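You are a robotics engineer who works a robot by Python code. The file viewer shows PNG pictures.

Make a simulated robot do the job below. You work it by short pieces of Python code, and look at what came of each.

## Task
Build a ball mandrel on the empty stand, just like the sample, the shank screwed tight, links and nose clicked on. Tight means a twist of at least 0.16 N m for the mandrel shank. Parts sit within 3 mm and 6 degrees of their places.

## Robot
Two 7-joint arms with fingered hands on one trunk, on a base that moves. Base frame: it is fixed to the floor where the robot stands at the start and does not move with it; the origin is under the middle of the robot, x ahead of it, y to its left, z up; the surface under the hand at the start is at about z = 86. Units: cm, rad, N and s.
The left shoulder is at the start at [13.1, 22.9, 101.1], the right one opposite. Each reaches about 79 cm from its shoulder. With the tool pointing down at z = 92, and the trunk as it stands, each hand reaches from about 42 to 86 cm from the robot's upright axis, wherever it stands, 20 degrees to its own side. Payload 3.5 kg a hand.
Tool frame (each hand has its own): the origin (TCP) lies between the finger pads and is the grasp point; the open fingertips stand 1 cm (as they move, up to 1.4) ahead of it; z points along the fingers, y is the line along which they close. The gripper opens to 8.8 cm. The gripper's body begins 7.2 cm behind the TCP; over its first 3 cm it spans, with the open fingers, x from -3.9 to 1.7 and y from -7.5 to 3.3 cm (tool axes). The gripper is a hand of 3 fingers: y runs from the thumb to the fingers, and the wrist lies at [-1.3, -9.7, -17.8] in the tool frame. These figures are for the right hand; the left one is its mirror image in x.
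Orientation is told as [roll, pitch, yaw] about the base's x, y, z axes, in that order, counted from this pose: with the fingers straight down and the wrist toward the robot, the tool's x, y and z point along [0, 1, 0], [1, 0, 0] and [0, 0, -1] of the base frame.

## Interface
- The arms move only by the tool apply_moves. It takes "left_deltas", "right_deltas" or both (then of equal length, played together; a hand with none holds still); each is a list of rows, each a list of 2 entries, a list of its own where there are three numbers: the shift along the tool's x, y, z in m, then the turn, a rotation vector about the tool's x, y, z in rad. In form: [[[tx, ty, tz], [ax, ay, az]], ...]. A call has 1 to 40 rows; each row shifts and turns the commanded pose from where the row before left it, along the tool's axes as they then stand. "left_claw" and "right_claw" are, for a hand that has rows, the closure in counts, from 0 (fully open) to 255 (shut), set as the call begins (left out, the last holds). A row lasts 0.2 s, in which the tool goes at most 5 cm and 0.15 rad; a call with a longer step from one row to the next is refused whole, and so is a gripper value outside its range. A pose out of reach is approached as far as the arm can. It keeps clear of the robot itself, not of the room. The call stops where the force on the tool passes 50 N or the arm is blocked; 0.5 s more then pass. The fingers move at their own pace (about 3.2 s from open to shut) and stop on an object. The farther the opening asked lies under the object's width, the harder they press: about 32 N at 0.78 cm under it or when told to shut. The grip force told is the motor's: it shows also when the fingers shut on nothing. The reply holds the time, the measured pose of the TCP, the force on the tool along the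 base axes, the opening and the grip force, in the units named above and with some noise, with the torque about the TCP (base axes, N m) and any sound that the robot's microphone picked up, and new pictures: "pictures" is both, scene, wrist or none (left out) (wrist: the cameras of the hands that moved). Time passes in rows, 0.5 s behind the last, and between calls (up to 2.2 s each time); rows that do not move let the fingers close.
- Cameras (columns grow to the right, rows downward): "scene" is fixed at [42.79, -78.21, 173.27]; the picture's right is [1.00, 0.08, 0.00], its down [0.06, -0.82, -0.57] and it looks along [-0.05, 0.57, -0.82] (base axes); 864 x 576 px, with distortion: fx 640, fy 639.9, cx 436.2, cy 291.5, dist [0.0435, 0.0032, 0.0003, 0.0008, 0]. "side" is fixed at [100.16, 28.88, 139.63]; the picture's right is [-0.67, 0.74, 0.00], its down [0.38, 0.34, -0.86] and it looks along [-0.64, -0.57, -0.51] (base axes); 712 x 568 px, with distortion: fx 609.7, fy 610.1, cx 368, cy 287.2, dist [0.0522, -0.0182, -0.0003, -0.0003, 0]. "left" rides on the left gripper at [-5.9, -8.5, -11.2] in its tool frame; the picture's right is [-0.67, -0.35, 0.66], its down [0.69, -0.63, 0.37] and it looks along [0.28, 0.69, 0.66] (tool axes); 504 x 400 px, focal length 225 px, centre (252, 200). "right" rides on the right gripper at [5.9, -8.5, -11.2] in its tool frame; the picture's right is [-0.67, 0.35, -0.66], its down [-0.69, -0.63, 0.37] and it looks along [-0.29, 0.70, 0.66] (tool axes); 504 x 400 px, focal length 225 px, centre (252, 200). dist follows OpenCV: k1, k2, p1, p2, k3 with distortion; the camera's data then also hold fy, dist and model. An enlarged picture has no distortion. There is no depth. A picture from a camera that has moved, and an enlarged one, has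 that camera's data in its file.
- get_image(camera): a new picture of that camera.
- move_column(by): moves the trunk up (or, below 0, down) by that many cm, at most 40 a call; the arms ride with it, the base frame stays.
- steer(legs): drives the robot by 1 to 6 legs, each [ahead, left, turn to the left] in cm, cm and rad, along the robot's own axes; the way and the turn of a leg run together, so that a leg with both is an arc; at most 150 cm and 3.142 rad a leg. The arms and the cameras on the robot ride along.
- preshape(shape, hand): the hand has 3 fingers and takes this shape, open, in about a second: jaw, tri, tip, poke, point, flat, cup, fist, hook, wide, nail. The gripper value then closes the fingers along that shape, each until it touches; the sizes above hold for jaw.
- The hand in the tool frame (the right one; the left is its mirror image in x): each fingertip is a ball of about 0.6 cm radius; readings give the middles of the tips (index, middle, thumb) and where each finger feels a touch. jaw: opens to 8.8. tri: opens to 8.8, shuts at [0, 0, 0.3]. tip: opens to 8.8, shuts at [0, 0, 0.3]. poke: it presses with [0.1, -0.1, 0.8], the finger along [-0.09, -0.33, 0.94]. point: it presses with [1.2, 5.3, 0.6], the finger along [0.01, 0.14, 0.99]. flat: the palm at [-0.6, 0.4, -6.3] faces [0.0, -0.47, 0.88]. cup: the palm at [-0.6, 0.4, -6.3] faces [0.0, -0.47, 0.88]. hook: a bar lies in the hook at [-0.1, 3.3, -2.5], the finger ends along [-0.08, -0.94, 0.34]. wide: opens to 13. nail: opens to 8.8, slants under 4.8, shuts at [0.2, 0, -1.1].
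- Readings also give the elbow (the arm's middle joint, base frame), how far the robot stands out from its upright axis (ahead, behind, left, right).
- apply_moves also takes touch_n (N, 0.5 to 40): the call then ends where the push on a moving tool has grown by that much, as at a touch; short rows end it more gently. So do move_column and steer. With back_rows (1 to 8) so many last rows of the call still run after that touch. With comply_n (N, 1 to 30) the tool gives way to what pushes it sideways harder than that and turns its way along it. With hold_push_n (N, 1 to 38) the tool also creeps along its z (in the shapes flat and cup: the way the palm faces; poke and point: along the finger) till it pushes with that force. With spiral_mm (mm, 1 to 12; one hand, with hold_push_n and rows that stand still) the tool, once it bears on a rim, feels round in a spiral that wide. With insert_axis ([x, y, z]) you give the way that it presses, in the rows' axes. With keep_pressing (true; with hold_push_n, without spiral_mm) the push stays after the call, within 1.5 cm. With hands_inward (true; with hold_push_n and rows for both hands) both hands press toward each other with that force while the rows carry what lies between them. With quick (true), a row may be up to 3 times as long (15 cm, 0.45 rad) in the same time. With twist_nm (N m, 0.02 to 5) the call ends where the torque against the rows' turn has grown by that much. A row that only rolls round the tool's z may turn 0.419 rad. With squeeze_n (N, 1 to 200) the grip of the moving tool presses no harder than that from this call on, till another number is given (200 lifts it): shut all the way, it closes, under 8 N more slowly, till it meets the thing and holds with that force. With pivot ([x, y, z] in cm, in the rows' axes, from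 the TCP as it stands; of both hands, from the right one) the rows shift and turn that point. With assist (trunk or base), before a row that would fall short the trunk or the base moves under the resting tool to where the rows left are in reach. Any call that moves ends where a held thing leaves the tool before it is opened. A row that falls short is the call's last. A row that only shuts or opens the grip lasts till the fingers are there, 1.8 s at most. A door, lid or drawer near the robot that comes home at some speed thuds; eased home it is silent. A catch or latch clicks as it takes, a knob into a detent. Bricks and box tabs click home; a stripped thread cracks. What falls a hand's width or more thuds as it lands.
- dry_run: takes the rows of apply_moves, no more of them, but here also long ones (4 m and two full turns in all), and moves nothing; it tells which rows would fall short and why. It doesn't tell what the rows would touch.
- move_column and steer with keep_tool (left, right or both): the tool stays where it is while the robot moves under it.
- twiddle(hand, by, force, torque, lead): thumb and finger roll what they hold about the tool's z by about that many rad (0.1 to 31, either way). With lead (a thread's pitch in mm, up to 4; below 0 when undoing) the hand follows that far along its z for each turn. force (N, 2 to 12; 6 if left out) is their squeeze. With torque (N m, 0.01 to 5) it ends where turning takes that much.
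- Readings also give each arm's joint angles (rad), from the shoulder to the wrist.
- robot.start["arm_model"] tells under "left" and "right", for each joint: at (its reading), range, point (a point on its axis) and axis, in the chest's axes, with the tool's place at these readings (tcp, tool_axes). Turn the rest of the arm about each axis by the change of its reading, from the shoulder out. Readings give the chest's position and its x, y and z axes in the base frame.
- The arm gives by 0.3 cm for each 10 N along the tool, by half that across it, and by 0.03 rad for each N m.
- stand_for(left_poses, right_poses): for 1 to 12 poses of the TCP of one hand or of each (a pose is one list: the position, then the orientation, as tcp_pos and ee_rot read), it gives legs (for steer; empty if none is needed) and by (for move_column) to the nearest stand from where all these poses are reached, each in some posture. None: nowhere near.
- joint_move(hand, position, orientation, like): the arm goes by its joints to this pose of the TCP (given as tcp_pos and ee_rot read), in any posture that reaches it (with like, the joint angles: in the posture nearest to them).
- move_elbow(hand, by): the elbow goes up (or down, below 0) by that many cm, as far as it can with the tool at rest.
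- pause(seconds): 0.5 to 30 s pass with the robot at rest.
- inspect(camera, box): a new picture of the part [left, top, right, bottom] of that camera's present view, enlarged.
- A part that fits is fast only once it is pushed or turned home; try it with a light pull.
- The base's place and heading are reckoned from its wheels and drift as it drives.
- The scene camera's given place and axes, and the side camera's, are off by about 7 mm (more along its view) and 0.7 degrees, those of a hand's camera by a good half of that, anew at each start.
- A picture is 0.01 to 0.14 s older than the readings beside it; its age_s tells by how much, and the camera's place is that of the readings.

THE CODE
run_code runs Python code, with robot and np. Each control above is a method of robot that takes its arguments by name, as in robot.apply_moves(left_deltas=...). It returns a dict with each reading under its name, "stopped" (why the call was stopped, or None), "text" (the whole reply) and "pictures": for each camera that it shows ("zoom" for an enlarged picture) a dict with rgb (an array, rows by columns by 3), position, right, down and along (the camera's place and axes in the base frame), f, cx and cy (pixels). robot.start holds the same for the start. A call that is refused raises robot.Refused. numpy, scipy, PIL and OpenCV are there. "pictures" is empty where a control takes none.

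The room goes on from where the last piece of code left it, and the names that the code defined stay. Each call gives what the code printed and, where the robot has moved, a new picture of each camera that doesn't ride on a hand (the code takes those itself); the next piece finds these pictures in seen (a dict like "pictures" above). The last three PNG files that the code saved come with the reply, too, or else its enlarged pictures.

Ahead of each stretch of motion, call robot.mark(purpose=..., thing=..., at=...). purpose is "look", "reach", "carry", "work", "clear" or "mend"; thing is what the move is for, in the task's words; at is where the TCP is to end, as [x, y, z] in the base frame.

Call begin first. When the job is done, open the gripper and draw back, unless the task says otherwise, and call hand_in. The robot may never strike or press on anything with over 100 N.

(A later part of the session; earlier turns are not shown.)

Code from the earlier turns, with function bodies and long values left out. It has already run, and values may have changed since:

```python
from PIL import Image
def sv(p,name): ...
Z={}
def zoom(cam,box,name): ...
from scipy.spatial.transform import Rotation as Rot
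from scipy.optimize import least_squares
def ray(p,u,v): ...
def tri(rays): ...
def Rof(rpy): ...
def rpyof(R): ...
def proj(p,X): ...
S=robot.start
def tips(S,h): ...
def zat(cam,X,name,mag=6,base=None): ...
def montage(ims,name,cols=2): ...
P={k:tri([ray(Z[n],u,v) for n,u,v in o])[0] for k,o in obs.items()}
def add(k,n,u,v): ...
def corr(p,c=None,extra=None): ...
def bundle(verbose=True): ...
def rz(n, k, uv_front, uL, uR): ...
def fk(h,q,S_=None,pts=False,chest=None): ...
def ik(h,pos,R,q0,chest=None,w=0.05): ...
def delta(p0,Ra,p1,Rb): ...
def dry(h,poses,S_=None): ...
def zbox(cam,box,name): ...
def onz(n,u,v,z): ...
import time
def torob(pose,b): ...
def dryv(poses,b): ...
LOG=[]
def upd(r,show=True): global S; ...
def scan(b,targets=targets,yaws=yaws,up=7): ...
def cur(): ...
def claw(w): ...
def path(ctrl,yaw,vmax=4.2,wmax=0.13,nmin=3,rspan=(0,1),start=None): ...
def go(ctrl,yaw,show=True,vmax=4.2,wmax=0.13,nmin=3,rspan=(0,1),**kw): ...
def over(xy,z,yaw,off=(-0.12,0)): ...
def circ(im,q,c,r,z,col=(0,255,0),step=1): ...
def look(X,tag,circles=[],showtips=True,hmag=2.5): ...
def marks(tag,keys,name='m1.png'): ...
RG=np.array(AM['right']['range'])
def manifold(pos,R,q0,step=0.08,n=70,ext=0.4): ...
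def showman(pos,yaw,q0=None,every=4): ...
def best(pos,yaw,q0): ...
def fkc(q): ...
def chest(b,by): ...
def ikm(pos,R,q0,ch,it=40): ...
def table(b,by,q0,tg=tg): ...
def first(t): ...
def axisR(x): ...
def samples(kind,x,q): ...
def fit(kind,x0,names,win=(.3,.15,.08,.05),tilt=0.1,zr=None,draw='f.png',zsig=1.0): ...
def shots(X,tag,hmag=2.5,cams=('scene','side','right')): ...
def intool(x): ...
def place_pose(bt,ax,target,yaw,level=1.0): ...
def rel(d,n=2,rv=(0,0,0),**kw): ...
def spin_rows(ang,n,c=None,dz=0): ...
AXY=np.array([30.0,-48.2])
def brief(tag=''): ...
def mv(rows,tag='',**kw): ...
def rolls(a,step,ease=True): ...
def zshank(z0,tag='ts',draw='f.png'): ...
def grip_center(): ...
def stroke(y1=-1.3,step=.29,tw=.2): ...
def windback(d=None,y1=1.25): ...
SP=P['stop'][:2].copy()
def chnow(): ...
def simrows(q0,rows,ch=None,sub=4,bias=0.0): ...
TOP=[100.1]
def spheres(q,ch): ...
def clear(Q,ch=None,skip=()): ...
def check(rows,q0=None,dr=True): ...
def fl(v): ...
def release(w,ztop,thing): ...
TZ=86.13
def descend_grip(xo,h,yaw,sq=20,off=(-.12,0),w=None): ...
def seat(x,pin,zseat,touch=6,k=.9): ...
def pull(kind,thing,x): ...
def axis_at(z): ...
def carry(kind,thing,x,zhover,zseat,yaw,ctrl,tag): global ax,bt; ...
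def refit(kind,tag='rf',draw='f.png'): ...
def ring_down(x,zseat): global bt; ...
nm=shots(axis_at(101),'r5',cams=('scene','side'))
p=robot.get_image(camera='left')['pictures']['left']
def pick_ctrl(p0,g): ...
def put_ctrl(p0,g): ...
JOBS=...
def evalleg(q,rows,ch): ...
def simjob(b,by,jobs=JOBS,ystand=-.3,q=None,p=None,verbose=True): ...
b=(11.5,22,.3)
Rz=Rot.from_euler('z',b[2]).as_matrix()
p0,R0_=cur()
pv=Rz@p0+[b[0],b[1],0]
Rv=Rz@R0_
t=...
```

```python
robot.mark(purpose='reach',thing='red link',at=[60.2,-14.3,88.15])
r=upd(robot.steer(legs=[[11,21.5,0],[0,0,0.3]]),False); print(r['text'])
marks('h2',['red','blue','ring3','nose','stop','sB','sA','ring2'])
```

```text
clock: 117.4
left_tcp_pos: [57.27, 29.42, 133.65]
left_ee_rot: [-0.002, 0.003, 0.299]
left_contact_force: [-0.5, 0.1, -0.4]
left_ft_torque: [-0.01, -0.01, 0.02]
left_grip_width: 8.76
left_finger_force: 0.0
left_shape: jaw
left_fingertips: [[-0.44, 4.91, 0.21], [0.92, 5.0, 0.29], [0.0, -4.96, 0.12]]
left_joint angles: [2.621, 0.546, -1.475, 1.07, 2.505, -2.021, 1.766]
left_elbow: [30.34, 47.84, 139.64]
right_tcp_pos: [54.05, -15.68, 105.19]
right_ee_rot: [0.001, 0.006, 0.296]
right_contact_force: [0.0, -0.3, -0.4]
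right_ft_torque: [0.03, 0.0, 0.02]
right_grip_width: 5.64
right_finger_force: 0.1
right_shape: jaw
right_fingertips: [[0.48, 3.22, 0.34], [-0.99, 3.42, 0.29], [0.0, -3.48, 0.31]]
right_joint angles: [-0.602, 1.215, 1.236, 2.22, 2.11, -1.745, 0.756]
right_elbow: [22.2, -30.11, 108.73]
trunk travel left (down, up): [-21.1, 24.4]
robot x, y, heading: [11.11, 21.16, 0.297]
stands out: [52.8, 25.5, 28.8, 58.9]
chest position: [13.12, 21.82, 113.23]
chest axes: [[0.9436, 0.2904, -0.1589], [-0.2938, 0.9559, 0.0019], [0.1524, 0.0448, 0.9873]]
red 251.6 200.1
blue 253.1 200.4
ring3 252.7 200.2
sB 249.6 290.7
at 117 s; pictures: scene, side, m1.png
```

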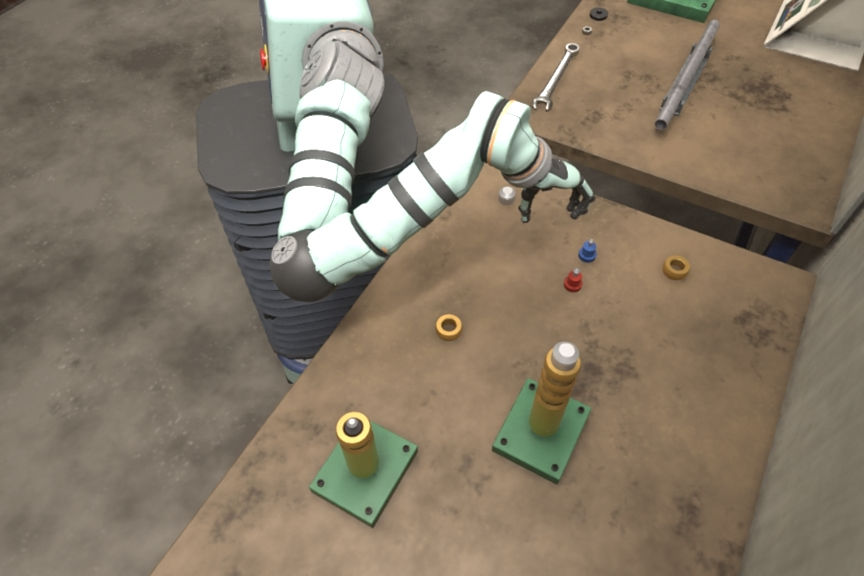

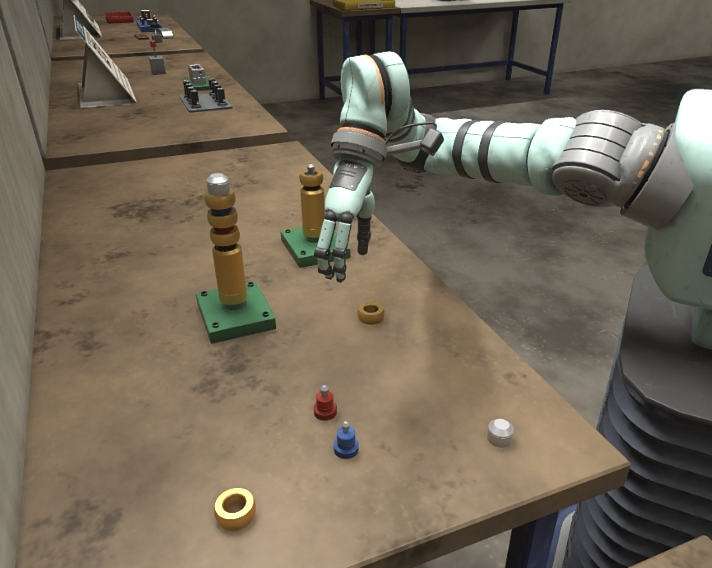

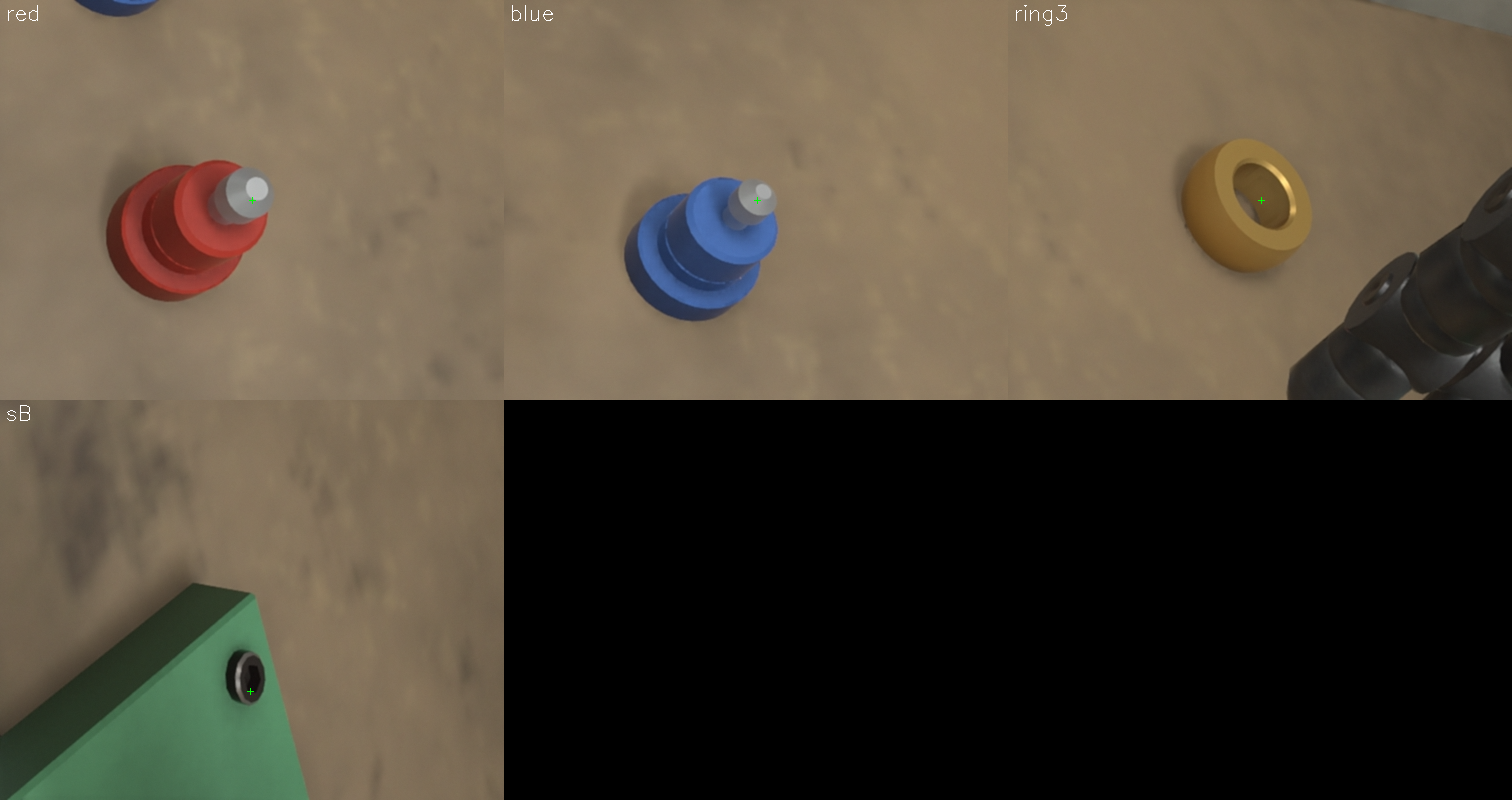

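```python
ob=[('red',257,188),('blue',763-504,191),('ring3',1263.5-1008,194.5),('sB',251,277)]
def xf(q,w):
    Rz=Rot.from_euler('z',w[2]).as_matrix(); c=np.array([11,21,0]); q=dict(q)
    q['position']=Rz@(q['position']-c)+c+[w[0],w[1],0]
    for k in('right','down','along'): q[k]=Rz@q[k]
    return q
def res(w):
    r=[]
    for k,u,v in ob:
        q=xf(corr(Z['h2_'+k]),w); r+=list((proj(q,P[k])-[u,v])*((P[k]-q['position'])@q['along'])/q['f']/.05)
    return np.r_[r,w[:2]/.4,w[2]/.005]
s=least_squares(res,[0,0,0]); W=s.x; print(W,s.fun.round(1))
corr0=corr
def corr(p,c=None,extra=None):
    q=corr0(p,c,extra); return xf(q,W) if p['cam'] in('left','right') else q
def toworld(r):
    Rz=Rot.from_euler('z',W[2]).as_matrix(); c=np.array([11,21,0]); r=dict(r)
    for k in('right_tcp_pos','chest position','right_elbow'): r[k]=fl(Rz@(np.array(r[k])-c)+c+[W[0],W[1],0])
    r['right_ee_rot']=[r['right_ee_rot'][0],r['right_ee_rot'][1],round(float(r['right_ee_rot'][2]+W[2]),3)]
    r['chest axes']=(np.array(r['chest axes'])@Rz.T).tolist(); return r
S=toworld(S)
def upd(r,show=False):
    global S
    if 'right_tcp_pos' in r: S={**S,**toworld(r)}
    LOG.append(r['text']); return r
p0,_=cur(); print(p0)
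for y in [-.4,-.2,0,.2,.4]:
    g=over(P['red'],88.15,y); h=axis_at(105.6); print(y)
    Q=check(path([g+[0,0,9],g],y)); Q=check(path(put_ctrl(g,h),-.3,start=(g,Rof([0,0,y]))),Q[-1],dr=False)
    TOP[0]=105.9
    for y2 in [-.4,0,.4]:
        p1=axis_at(108); g2=over(P['ring2'],87.3,y2); print('   ring2',y2,end=''); check([[[0,0,-.024],[0,0,0]]]+path(pick_ctrl(p1,g2),y2,start=(p1,Rof([0,0,-.3]))),Q[-1],dr=False)
    TOP[0]=103
```

```text
[-0.288 -0.181  0.001] [-0.1  0.3 -0.1  0.2 -0.1  0.  -0.  -0.3 -0.7 -0.5  0.2]
[ 53.8  -15.82 105.19]
-0.4
  n 8 q [-0.38  1.36  0.35  2.23  1.18 -1.54  1.73] err 0.00 margin 0.25 end 0.28 dq 0.20 elbow [ 28. -30. 108.] {'build': (11.0, 'upper', 8), 'sample': (15.4, 'elbow', 8), 'table': (14.9, 'elbow', 8)}
   every row is in reach
  n 19 q [-0.8   0.81  1.82  1.48  2.17 -2.18  0.28] err 0.00 margin 0.21 end 0.36 dq 0.18 elbow [  9. -27. 105.] {'build': (11.0, 'upper', 1), 'sample': (12.8, 'wrist', 9), 'table': (13.1, 'upper', 19)}
   ring2 -0.4  n 14 q [-0.46  0.18  1.19  2.49  1.46 -1.95  0.69] err 0.00 margin 0.00 end 0.02 dq 0.17 elbow [  9. -12.  89.] {'build': (8.4, 'wrist', 0), 'sample': (19.0, 'wrist', 9), 'table': (-3.7, 'upper', 14)}
   ring2 0  n 14 q [-0.4   0.22  1.3   2.36  1.8  -2.07  0.33] err 0.00 margin 0.12 end 0.15 dq 0.16 elbow [ 11. -13.  88.] {'build': (8.4, 'wrist', 0), 'sample': (18.1, 'wrist', 14), 'table': (-4.2, 'upper', 14)}
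   ring2 0.4  n 14 q [-0.39  0.32  1.31  2.21  2.11 -2.22  0.08] err 0.00 margin 0.25 end 0.30 dq 0.14 elbow [ 12. -16.  89.] {'build': (8.4, 'wrist', 0), 'sample': (16.0, 'wrist', 14), 'table': (-3.2, 'upper', 14)}
-0.2
  n 7 q [-0.38  1.22  0.43  2.22  1.21 -1.47  1.36] err 0.00 margin 0.27 end 0.30 dq 0.19 elbow [ 26. -29. 105.] {'build': (11.0, 'upper', 5), 'sample': (16.1, 'fore', 4), 'table': (12.3, 'upper', 7)}
   every row is in reach
  n 19 q [-0.84  0.8   1.8   1.48  2.17 -2.12  0.24] err 0.00 margin 0.23 end 0.32 dq 0.17 elbow [  9. -26. 106.] {'build': (10.9, 'upper', 3), 'sample': (12.4, 'wrist', 9), 'table': (12.3, 'upper', 0)}
   ring2 -0.4  n 14 q [-0.51  0.21  1.15  2.49  1.44 -1.88  0.7 ] err 0.00 margin 0.00 end 0.03 dq 0.17 elbow [  8. -13.  90.] {'build': (8.4, 'wrist', 0), 'sample': (19.0, 'wrist', 9), 'table': (-2.5, 'upper', 14)}
   ring2 0  n 14 q [-0.45  0.23  1.27  2.36  1.78 -1.99  0.31] err 0.00 margin 0.12 end 0.15 dq 0.16 elbow [ 10. -14.  89.] {'build': (8.4, 'wrist', 0), 'sample': (18.1, 'wrist', 14), 'table': (-3.3, 'upper', 14)}
   ring2 0.4  n 14 q [-0.44  0.33  1.28  2.21  2.09 -2.15  0.05] err 0.00 margin 0.25 end 0.30 dq 0.14 elbow [ 11. -16.  90.] {'build': (8.4, 'wrist', 0), 'sample': (16.0, 'wrist', 14), 'table': (-2.4, 'upper', 14)}
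0
  n 7 q [-0.36  1.12  0.49  2.18  1.29 -1.41  1.01] err 0.00 margin 0.29 end 0.33 dq 0.17 elbow [ 25. -28. 102.] {'build': (11.1, 'upper', 4), 'sample': (15.6, 'fore', 4), 'table': (9.9, 'upper', 7)}
   every row is in reach
  n 19 q [-0.87  0.8   1.78  1.48  2.18 -2.07  0.22] err 0.00 margin 0.22 end 0.28 dq 0.17 elbow [  8. -26. 107.] {'build': (11.2, 'wrist', 19), 'sample': (11.9, 'wrist', 8), 'table': (9.9, 'upper', 0)}
   ring2 -0.4  n 14 q [-0.56  0.23  1.13  2.49  1.42 -1.83  0.71] err 0.00 margin 0.01 end 0.03 dq 0.17 elbow [  7. -14.  91.] {'build': (8.4, 'wrist', 0), 'sample': (19.0, 'wrist', 9), 'table': (-1.6, 'upper', 14)}
   ring2 0  n 14 q [-0.49  0.25  1.24  2.36  1.76 -1.93  0.3 ] err 0.00 margin 0.12 end 0.15 dq 0.16 elbow [  9. -14.  90.] {'build': (8.4, 'wrist', 0), 'sample': (18.1, 'wrist', 14), 'table': (-2.5, 'upper', 14)}
   ring2 0.4  n 14 q [-0.47  0.34  1.26  2.21  2.07 -2.09  0.03] err 0.00 margin 0.22 end 0.30 dq 0.14 elbow [ 10. -16.  91.] {'build': (8.4, 'wrist', 0), 'sample': (16.0, 'wrist', 14), 'table': (-1.8, 'upper', 14)}
0.2
  n 7 q [-0.34  1.06  0.54  2.13  1.43 -1.38  0.68] err 0.00 margin 0.29 end 0.38 dq 0.16 elbow [ 24. -28. 101.] {'build': (11.3, 'upper', 4), 'sample': (14.8, 'fore', 4), 'table': (8.3, 'upper', 7)}
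   every row is in reach
  n 19 q [-0.89  0.79  1.76  1.48  2.18 -2.04  0.2 ] err 0.00 margin 0.20 end 0.26 dq 0.16 elbow [  8. -26. 107.] {'build': (11.2, 'wrist', 19), 'sample': (11.2, 'wrist', 8), 'table': (8.3, 'upper', 0)}
   ring2 -0.4  n 14 q [-0.59  0.24  1.11  2.48  1.41 -1.79  0.72] err 0.00 margin 0.01 end 0.03 dq 0.17 elbow [  6. -14.  91.] {'build': (8.4, 'wrist', 0), 'sample': (19.0, 'wrist', 9), 'table': (-0.8, 'upper', 14)}
   ring2 0  n 14 q [-0.52  0.26  1.22  2.36  1.75 -1.89  0.29] err 0.00 margin 0.12 end 0.15 dq 0.16 elbow [  8. -14.  90.] {'build': (8.4, 'wrist', 0), 'sample': (18.1, 'wrist', 14), 'table': (-1.9, 'upper', 14)}
   ring2 0.4  n 14 q [-0.49  0.35  1.24  2.21  2.06 -2.05  0.01] err 0.00 margin 0.20 end 0.30 dq 0.14 elbow [ 10. -17.  91.] {'build': (8.4, 'wrist', 0), 'sample': (16.0, 'wrist', 14), 'table': (-1.3, 'upper', 14)}
0.4
  n 7 q [-0.3   1.02  0.57  2.07  1.59 -1.41  0.39] err 0.00 margin 0.29 end 0.45 dq 0.16 elbow [ 25. -27. 100.] {'build': (11.2, 'upper', 3), 'sample': (13.8, 'fore', 5), 'table': (7.2, 'upper', 7)}
   every row is in reach
  n 19 q [-0.91  0.79  1.75  1.48  2.18 -2.01  0.19] err 0.00 margin 0.19 end 0.24 dq 0.16 elbow [  7. -26. 107.] {'build': (11.2, 'wrist', 19), 'sample': (10.5, 'wrist', 8), 'table': (7.2, 'upper', 0)}
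   ring2 -0.4  n 14 q [-0.61  0.26  1.1   2.48  1.4  -1.76  0.72] err 0.00 margin 0.01 end 0.03 dq 0.17 elbow [  6. -14.  92.] {'build': (8.4, 'wrist', 0), 'sample': (19.0, 'wrist', 9), 'table': (-0.3, 'upper', 14)}
   ring2 0  n 14 q [-0.54  0.27  1.21  2.36  1.74 -1.86  0.29] err 0.00 margin 0.12 end 0.16 dq 0.16 elbow [  8. -15.  91.] {'build': (8.4, 'wrist', 0), 'sample': (18.1, 'wrist', 14), 'table': (-1.4, 'upper', 14)}
   ring2 0.4  n 14 q [-0.51  0.35  1.23  2.21  2.05 -2.02 -0.  ] err 0.00 margin 0.18 end 0.30 dq 0.14 elbow [  9. -17.  91.] {'build': (8.4, 'wrist', 0), 'sample': (16.0, 'wrist', 14), 'table': (-0.9, 'upper', 14)}
at 117 s; pictures: scene, side
```

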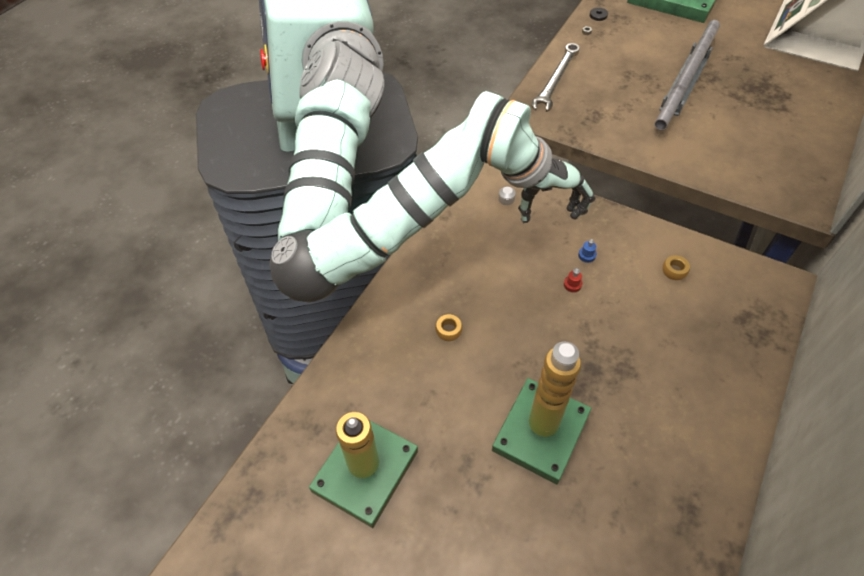

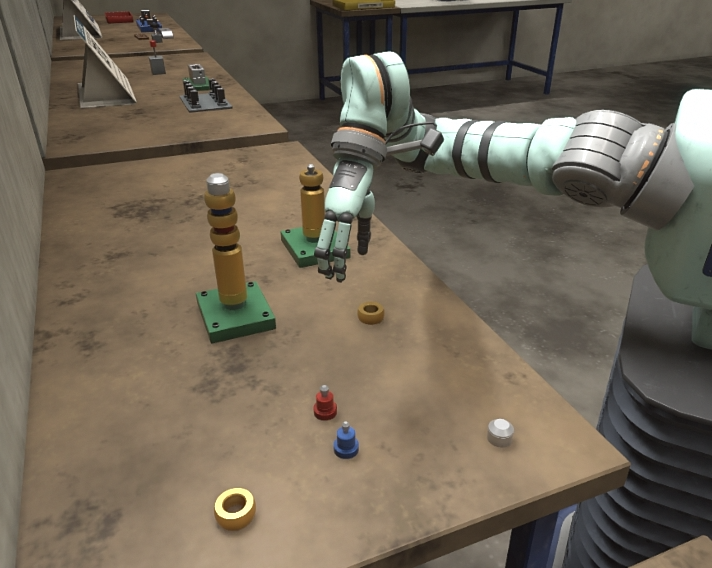

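```python
NT=np.array([.905,-.424])
def clear(Q,ch=None,skip=()):
    ch=ch or chnow(); out={}
    for i,q in enumerate(Q):
        for c,r,nm in spheres(q,ch):
            if nm in skip: continue
            ds={on:np.hypot(max(np.linalg.norm(c[:2]-xy)-2.15,0),max(c[2]-top,0))-r for on,xy,top in [('build',AXY,TOP[0]),('sample',SP,109.7)]}
            if nm in('upper','elbow','fore'): ds['table']=np.hypot(max(30.8-c[:2]@NT,0),max(c[2]-86.1,0))-r
            for on,d in ds.items():
                if d<out.get(on,(99,))[0]: out[on]=(round(float(d),1),nm,i)
    return out
def reach(key,kind,thing,yaw,ctrl,hpre,h,w,tag):
    g=over(P[key],TZ+hpre,yaw); p0,_=cur()
    robot.mark(purpose='reach',thing=thing,at=fl([g[0],g[1],TZ+h]))
    rows=path(ctrl(p0,g),yaw); full=rows+[[[0,0,(hpre-h)/200],[0,0,0]]]*2; check(full,dr=False)
    t=robot.dry_run(right_deltas=full)['text']; assert t.startswith('every'),t
    mv(rows,'reach',right_claw=claw(w)); print(S['right_joint angles'],S['right_elbow'],clear([S['right_joint angles']]))
    nm=shots([*P[key][:2],88],tag,3); x=fit(kind,[*P[key][:2],TZ],nm[:2],tilt=1e-3,zsig=.03,draw=None)
    xh=fit(kind,x,nm[2:],tilt=1e-4,zsig=1e-3,draw='f2.png',win=(.5,.3,.15,.08,.05)); print('in tool',intool(x)[0],intool(xh)[0])
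    return x,xh
x,xh=reach('red','red','red link',0.0,lambda p0,g:[g+[0,0,8],g],4.5,2.0,4.0,'d1')
if np.linalg.norm(x[:2]-xh[:2])<.3:
    xo=xh.copy(); xo[:2]=.3*x[:2]+.7*xh[:2]; xo[2]=TZ
    descend_grip(xo,2.0,0.0,sq=20)
    nm=shots([*xo[:2],88.5],'d2',3); x=fit('red',x,nm); print(intool(x))
```

```text
n 8 q [-0.38  1.14  0.49  2.18  1.29 -1.38  1.02] err 0.00 margin 0.29 end 0.33 dq 0.18 elbow [ 25. -29. 103.] {'build': (11.0, 'upper', 4), 'sample': (15.5, 'fore', 4), 'table': (10.5, 'upper', 8)}
reach t 119.1 pos [60.32, -14.45, 90.65] rot [-0.003, -0.002, -0.003] F [-0.8, -0.7, -0.1] T [0.0, 0.01, -0.03] w 3.86 g 0.0 | []
[-0.398, 1.196, 0.559, 2.196, 1.367, -1.421, 1.047] [25.16, -29.1, 104.64] {'build': (11.2, 'upper', 0), 'sample': (16.0, 'fore', 0), 'table': (12.1, 'upper', 0)}
red pos [ 60.228 -14.411  86.132] tilt deg [-0.05 -0.02] n 361 med 0.0072
red pos [ 60.213 -14.353  86.132] tilt deg [-0.05 -0.02] n 172 med 0.0086
in tool [ 0.052 -0.101  4.517] [ 0.11  -0.116  4.517]
down t 120.0 pos [59.97, -14.26, 87.98] rot [0.007, 0.0, -0.002] F [0.1, 0.2, -0.1] T [-0.01, 0.0, 0.0] w 3.95 g 0.0 | []
   want [ 60.218 -14.251  88.13 ]
grip t 121.5 pos [59.99, -14.22, 87.99] rot [0.007, 0.0, -0.002] F [-0.9, -0.2, 1.0] T [-0.01, -0.04, -0.04] w 1.67 g 14.1 | ['right_mean force: [0.25, 0.02, 0.33]']
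   [[0.44, 1.3, 0.23], [-0.96, 1.44, 0.25], [-0.02, -1.36, 0.23]] [[0.34, 1.03, 0.36], [-0.78, 1.06, 0.32], [-0.07, -0.96, 0.28]]
red pos [ 60.12  -14.482  86.163] tilt deg [0.2  1.13] n 392 med 0.01
(array([-0.275,  0.131,  1.825]), array([ 0.004,  0.02 , -1.   ]))
at 122 s; pictures: scene, side, f2.png, f.png
```

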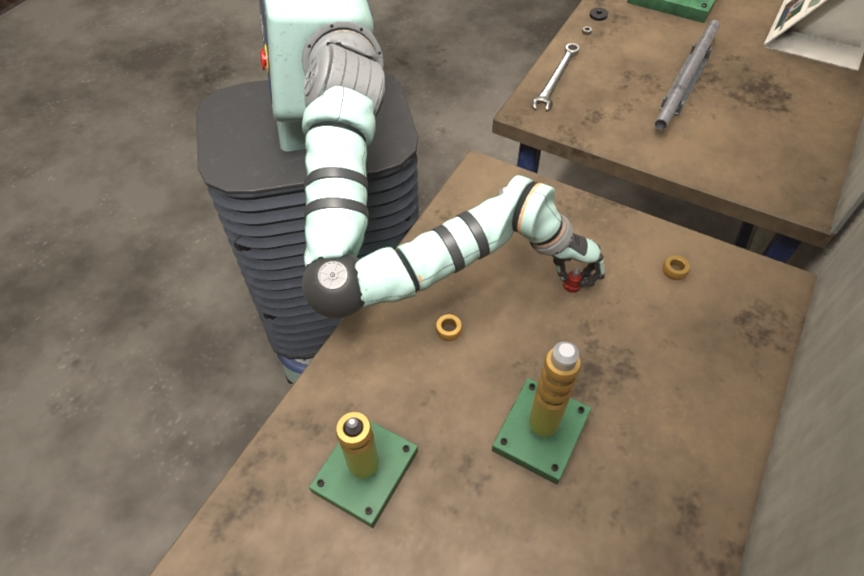

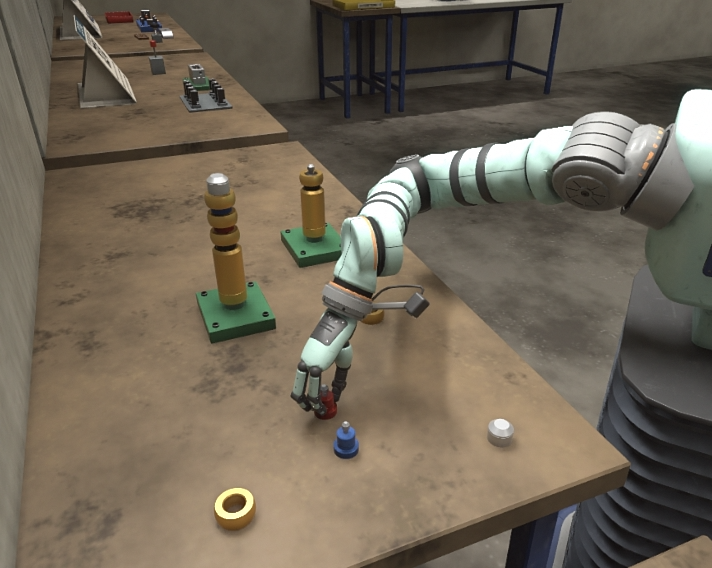

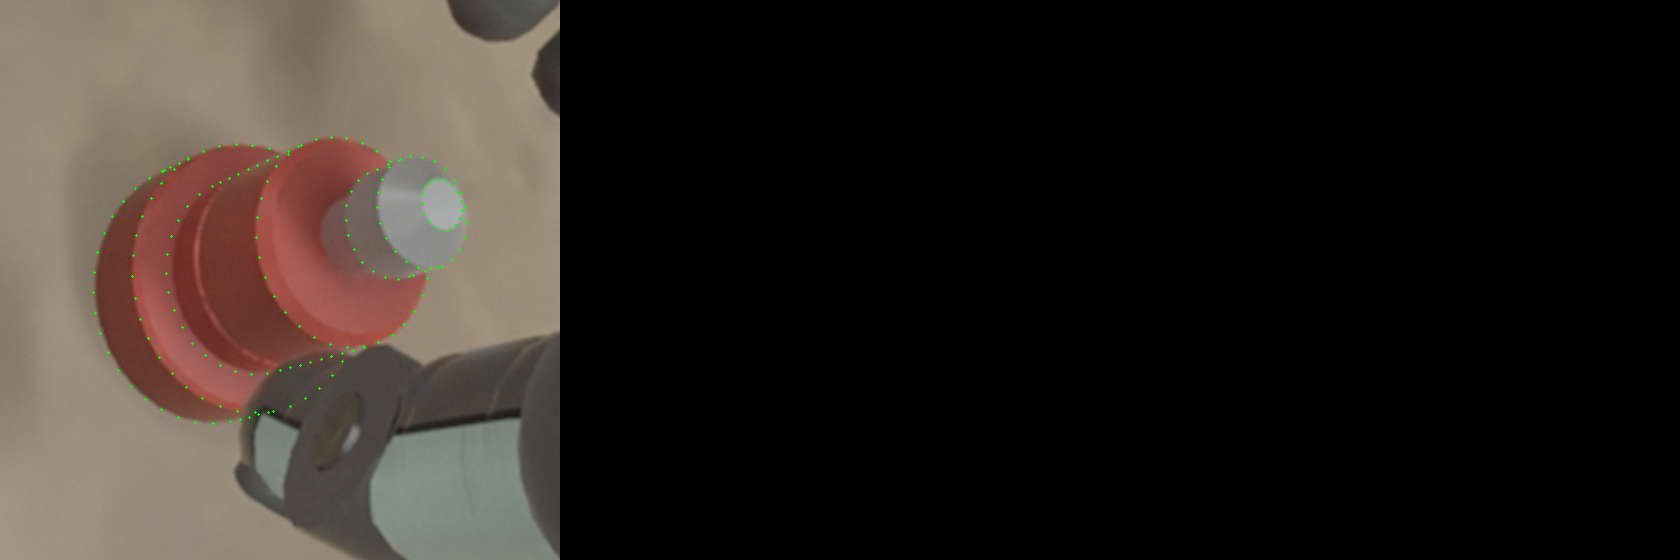

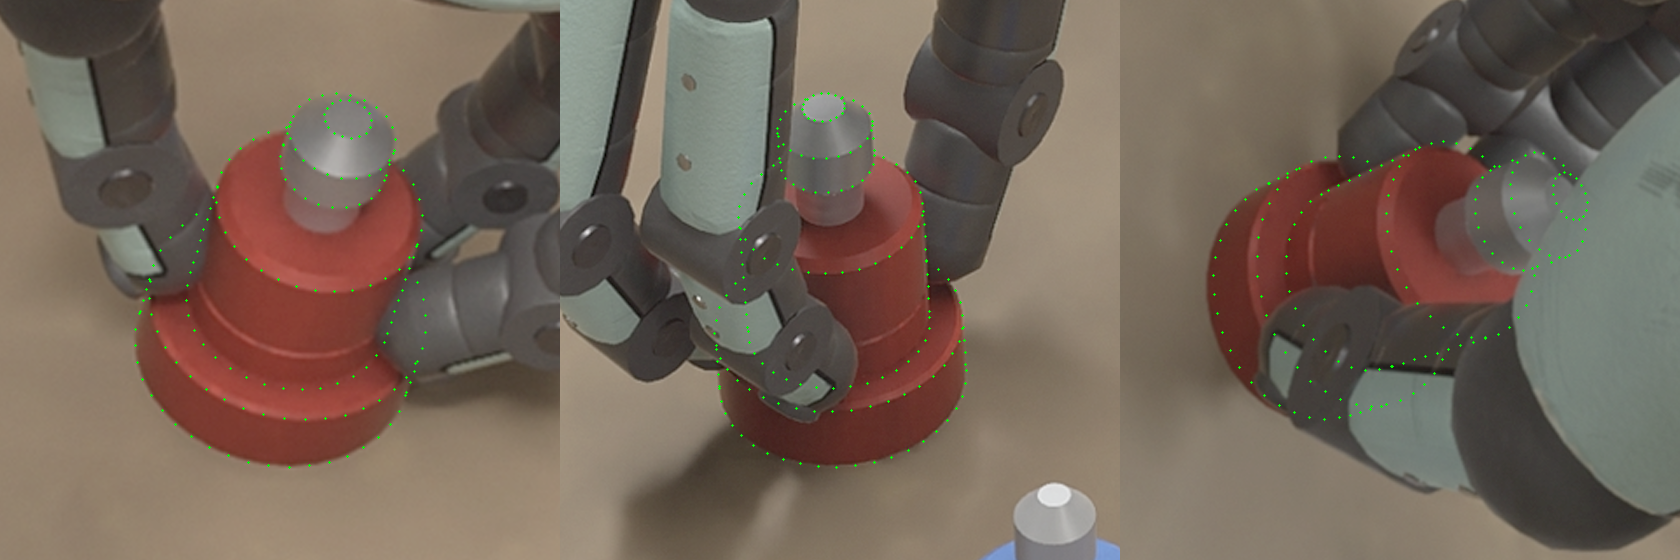

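```python
x=carry('red','red link',x,103.55,101.52,-.15,put_ctrl,'d3')
```

```text
n 19 q [-0.9   0.82  1.75  1.42  2.29 -2.09  0.08] err 0.00 margin 0.20 end 0.25 dq 0.17 elbow [  8. -27. 108.] {'build': (10.9, 'wrist', 19), 'sample': (11.7, 'wrist', 8), 'table': (10.5, 'upper', 0)}
   every row is in reach
dist/bottom-top [[11.7, 2.4], [7.8, 3.1], [4.6, 3.3], [2.2, 2.8], [0.7, 1.9], [0.4, 0.9], [0.4, 0.5]]
carry t 125.8 pos [30.0, -47.9, 105.58] rot [0.004, 0.001, -0.141] F [-1.5, -0.2, -0.8] T [0.0, 0.01, -0.02] w 1.43 g 19.7 | []
[-0.855, 0.833, 1.782, 1.415, 2.286, -2.161, 0.12] [8.96, -27.04, 106.9]
red pos [ 30.053 -48.263 103.694] tilt deg [-1.4   0.44] n 377 med 0.0149
red pos [ 30.099 -48.159 103.694] tilt deg [ 0.03 -0.23] n 314 med 0.0091
(array([-0.25 ,  0.136,  1.885]), array([ 0.003, -0.005, -1.   ])) off [-0.087  0.032 -0.144]
at 126 s; pictures: scene, side, f.png
```

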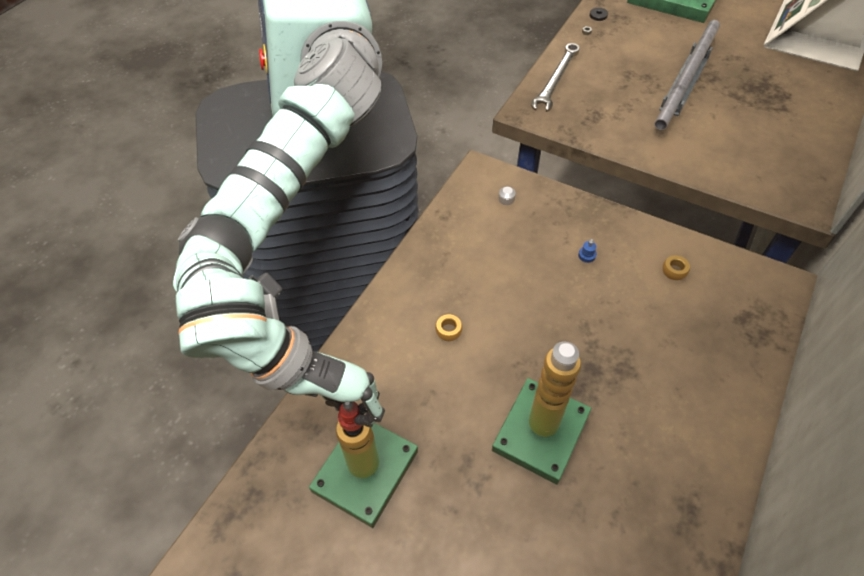

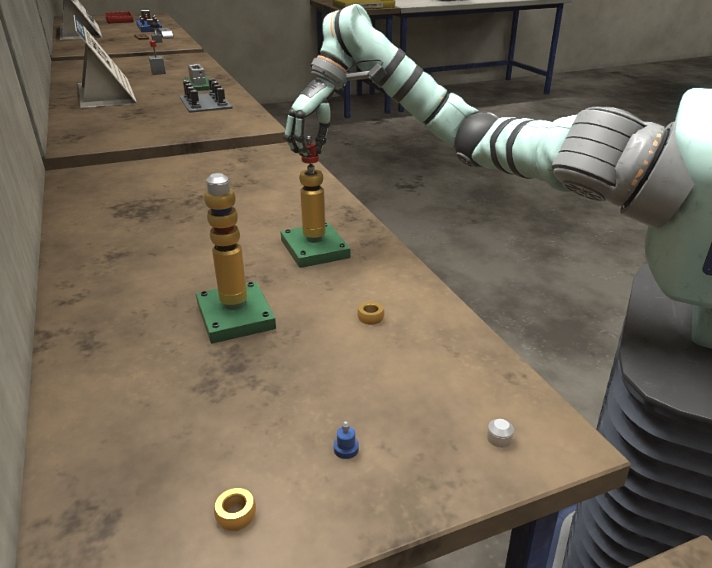

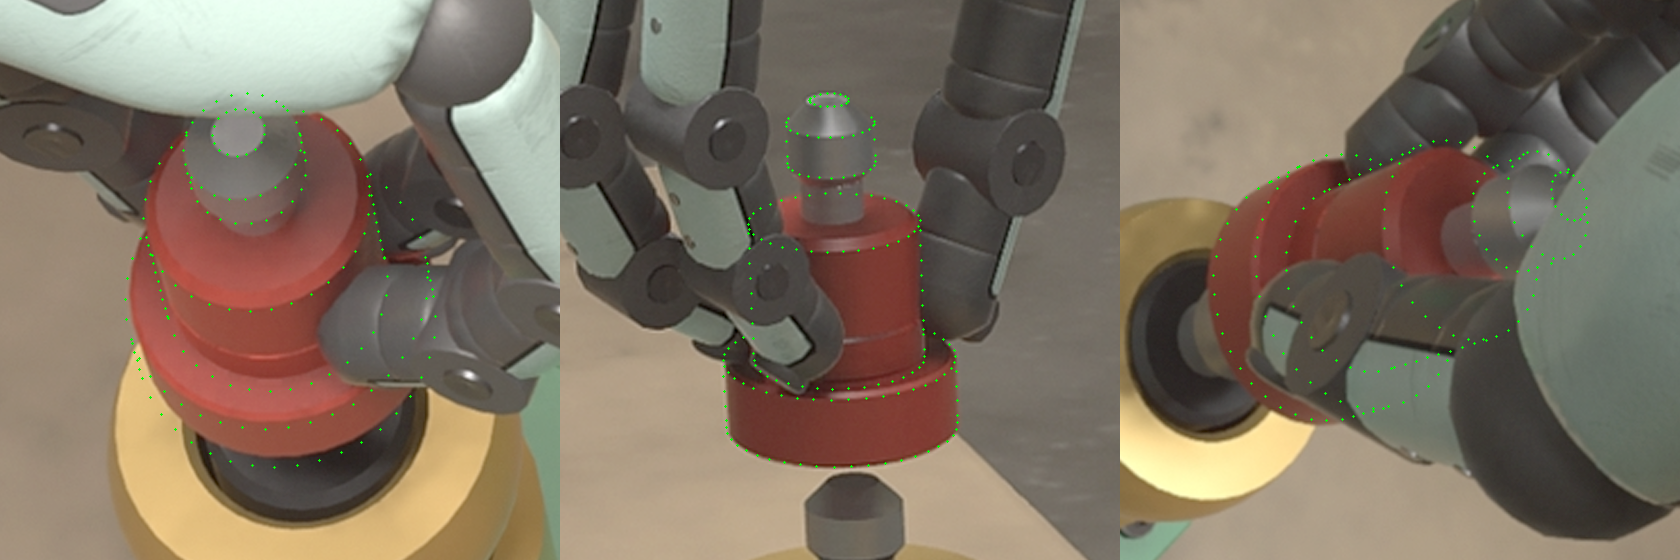

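```python
bt,ax=intool(x)
p,R=cur(); robot.mark(purpose='work',thing='red link',at=fl([p[0],p[1],101.55+bt[2]]))
seat(x,axis_at(103),101.55,touch=7)
x=refit('red')
```

```text
seat t 127.8 pos [29.94, -47.73, 103.43] rot [0.002, 0.001, -0.141] F [0.3, 0.9, 3.1] T [0.0, 0.04, -0.02] w 1.4 g 20.1 | []
red pos [ 30.039 -48.18  101.604] tilt deg [ 0.01 -0.22] n 321 med 0.013
   off [-0.027  0.044  0.   ]
at 128 s; pictures: scene, side, f.png
```

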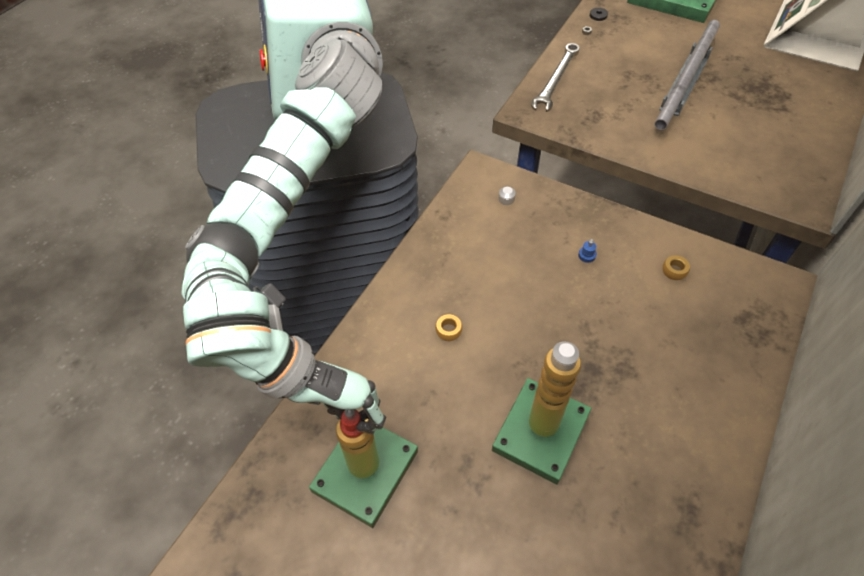

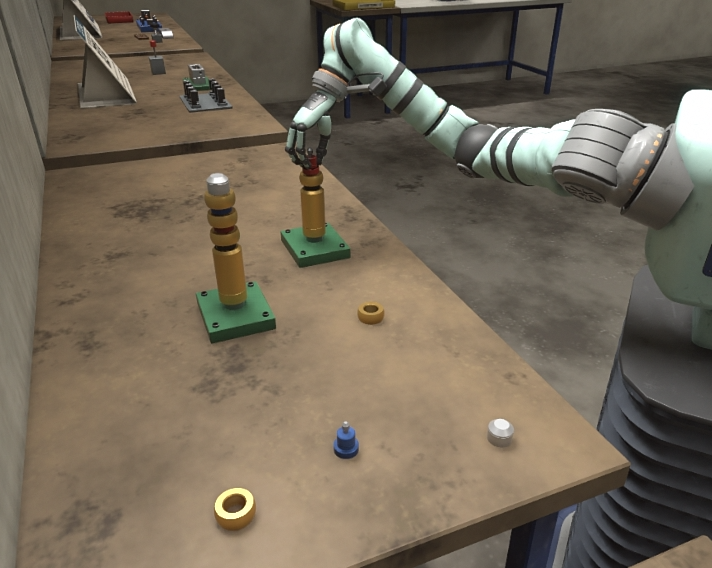

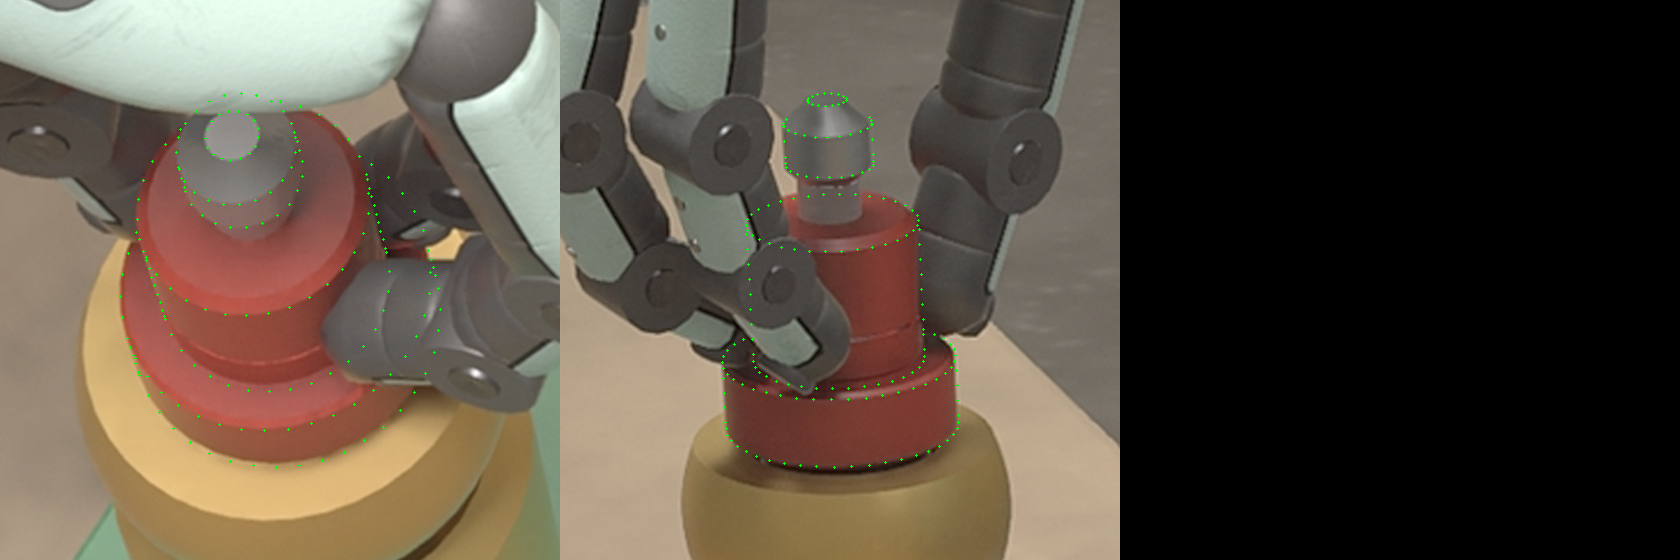

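```python
r=mv(rel([0,0,-.5],5),'press',touch_n=10)
x=refit('red')
```

```text
press t 129.1 pos [29.88, -47.75, 103.32] rot [-0.002, -0.003, -0.146] F [-2.5, 0.6, 9.2] T [-0.06, -0.01, -0.02] w 1.37 g 19.7 | ['heard: snap']
red pos [ 30.02  -48.126 101.493] tilt deg [-0.09 -0.18] n 310 med 0.0119
   off [-0.008 -0.011  0.   ]
at 129 s; pictures: scene, side, f.png
```

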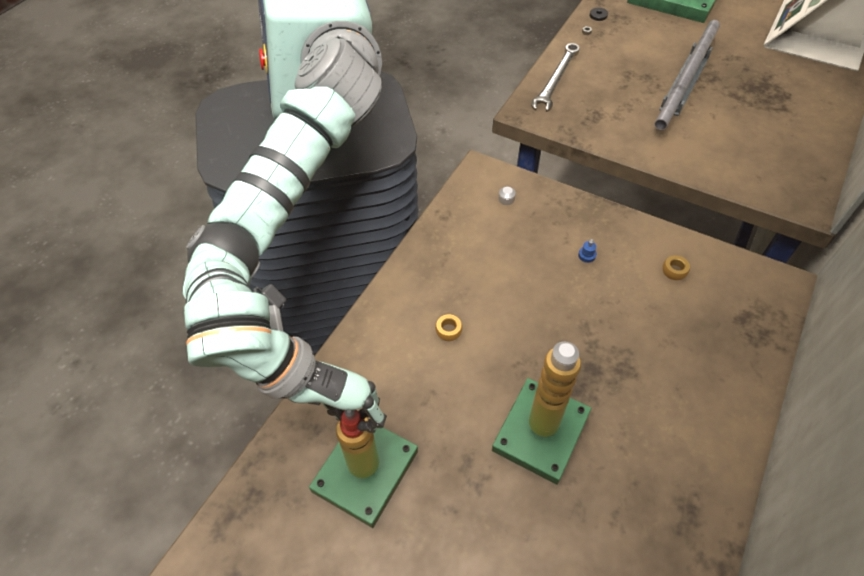

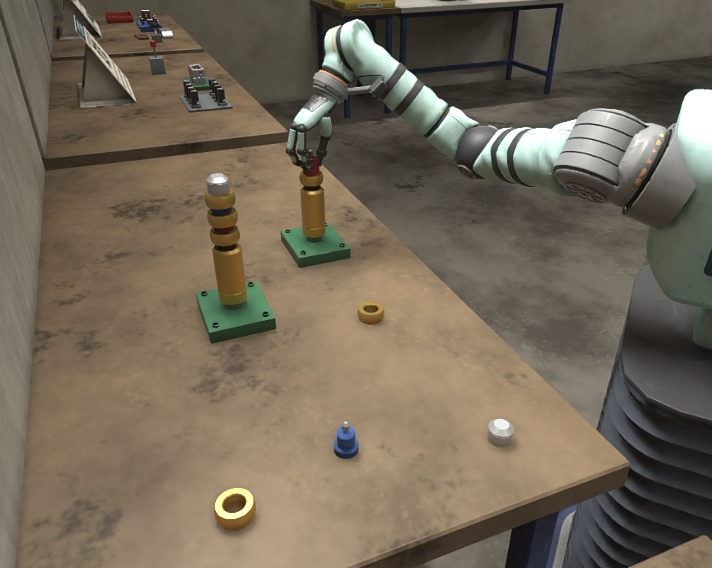

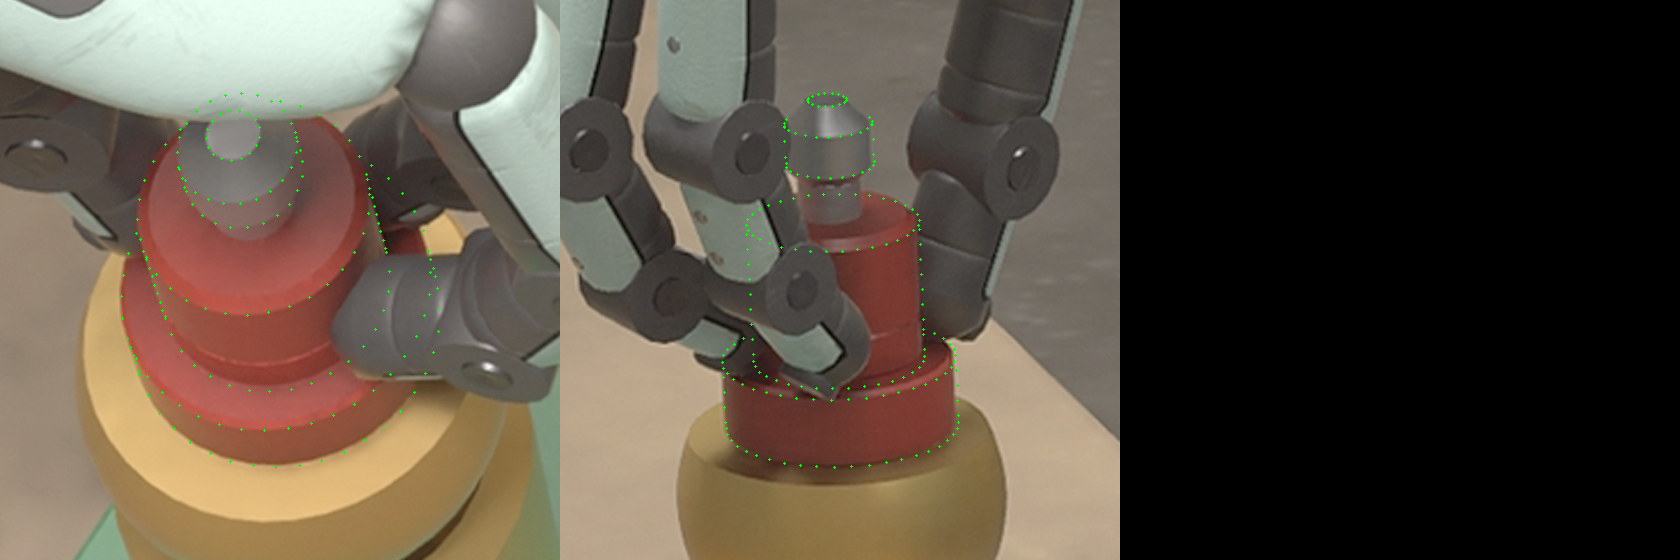

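```python
def pull(kind,thing,x,d):
    p,R=cur(); robot.mark(purpose='work',thing=thing,at=fl(p+[0,0,.1]))
    f=max(S['right_contact_force'][2],0)
    r=mv(rel([0,0,d],int(np.ceil(d/.11))),'pull',touch_n=float(f+5))
    nm=shots(x[:3]+[0,0,.5],'pl',cams=('scene','side')); return r,fit(kind,x[:3],nm)
r,x=pull('red','red link',x,.62)
TOP[0]=105.9
p1=cur()[0]; p1[2]=108; up=[[[0,0,-.023],[0,0,0]]]*2
for y2 in [-.3,0,.3,.6]:
    g2=over(P['ring2'],87.3,y2); print('ring2',y2); check(up+path([g2+[0,0,21.5],g2],y2,start=(p1,cur()[1])))
```

```text
pull t 130.7 pos [29.97, -47.72, 103.44] rot [0.0, -0.003, -0.146] F [-2.5, 0.3, 0.0] T [0.01, -0.04, -0.02] w 1.39 g 19.7 | []
red pos [ 30.023 -48.144 101.503] tilt deg [-0.31 -0.23] n 306 med 0.0105
ring2 -0.3
  n 15 q [-0.5   0.21  1.19  2.46  1.53 -1.9   0.59] err 0.00 margin 0.03 end 0.05 dq 0.17 elbow [  8. -13.  90.] {'build': (6.7, 'wrist', 0), 'sample': (18.9, 'wrist', 10), 'table': (6.2, 'elbow', 15)}
   every row is in reach
ring2 0
  n 15 q [-0.46  0.24  1.26  2.36  1.78 -1.98  0.31] err 0.00 margin 0.12 end 0.15 dq 0.16 elbow [  9. -14.  89.] {'build': (6.7, 'wrist', 0), 'sample': (18.2, 'wrist', 11), 'table': (5.1, 'elbow', 15)}
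   every row is in reach
ring2 0.3
  n 15 q [-0.45  0.31  1.28  2.25  2.01 -2.09  0.11] err 0.00 margin 0.22 end 0.26 dq 0.15 elbow [ 10. -15.  90.] {'build': (6.7, 'wrist', 0), 'sample': (16.7, 'wrist', 15), 'table': (4.2, 'elbow', 15)}
   every row is in reach
ring2 0.6
  n 15 q [-0.45  0.4   1.25  2.14  2.23 -2.21 -0.06] err 0.00 margin 0.23 end 0.37 dq 0.14 elbow [ 11. -18.  91.] {'build': (6.7, 'wrist', 0), 'sample': (14.9, 'wrist', 15), 'table': (3.7, 'elbow', 15)}
   every row is in reach
at 131 s; pictures: scene, side, f.png
```

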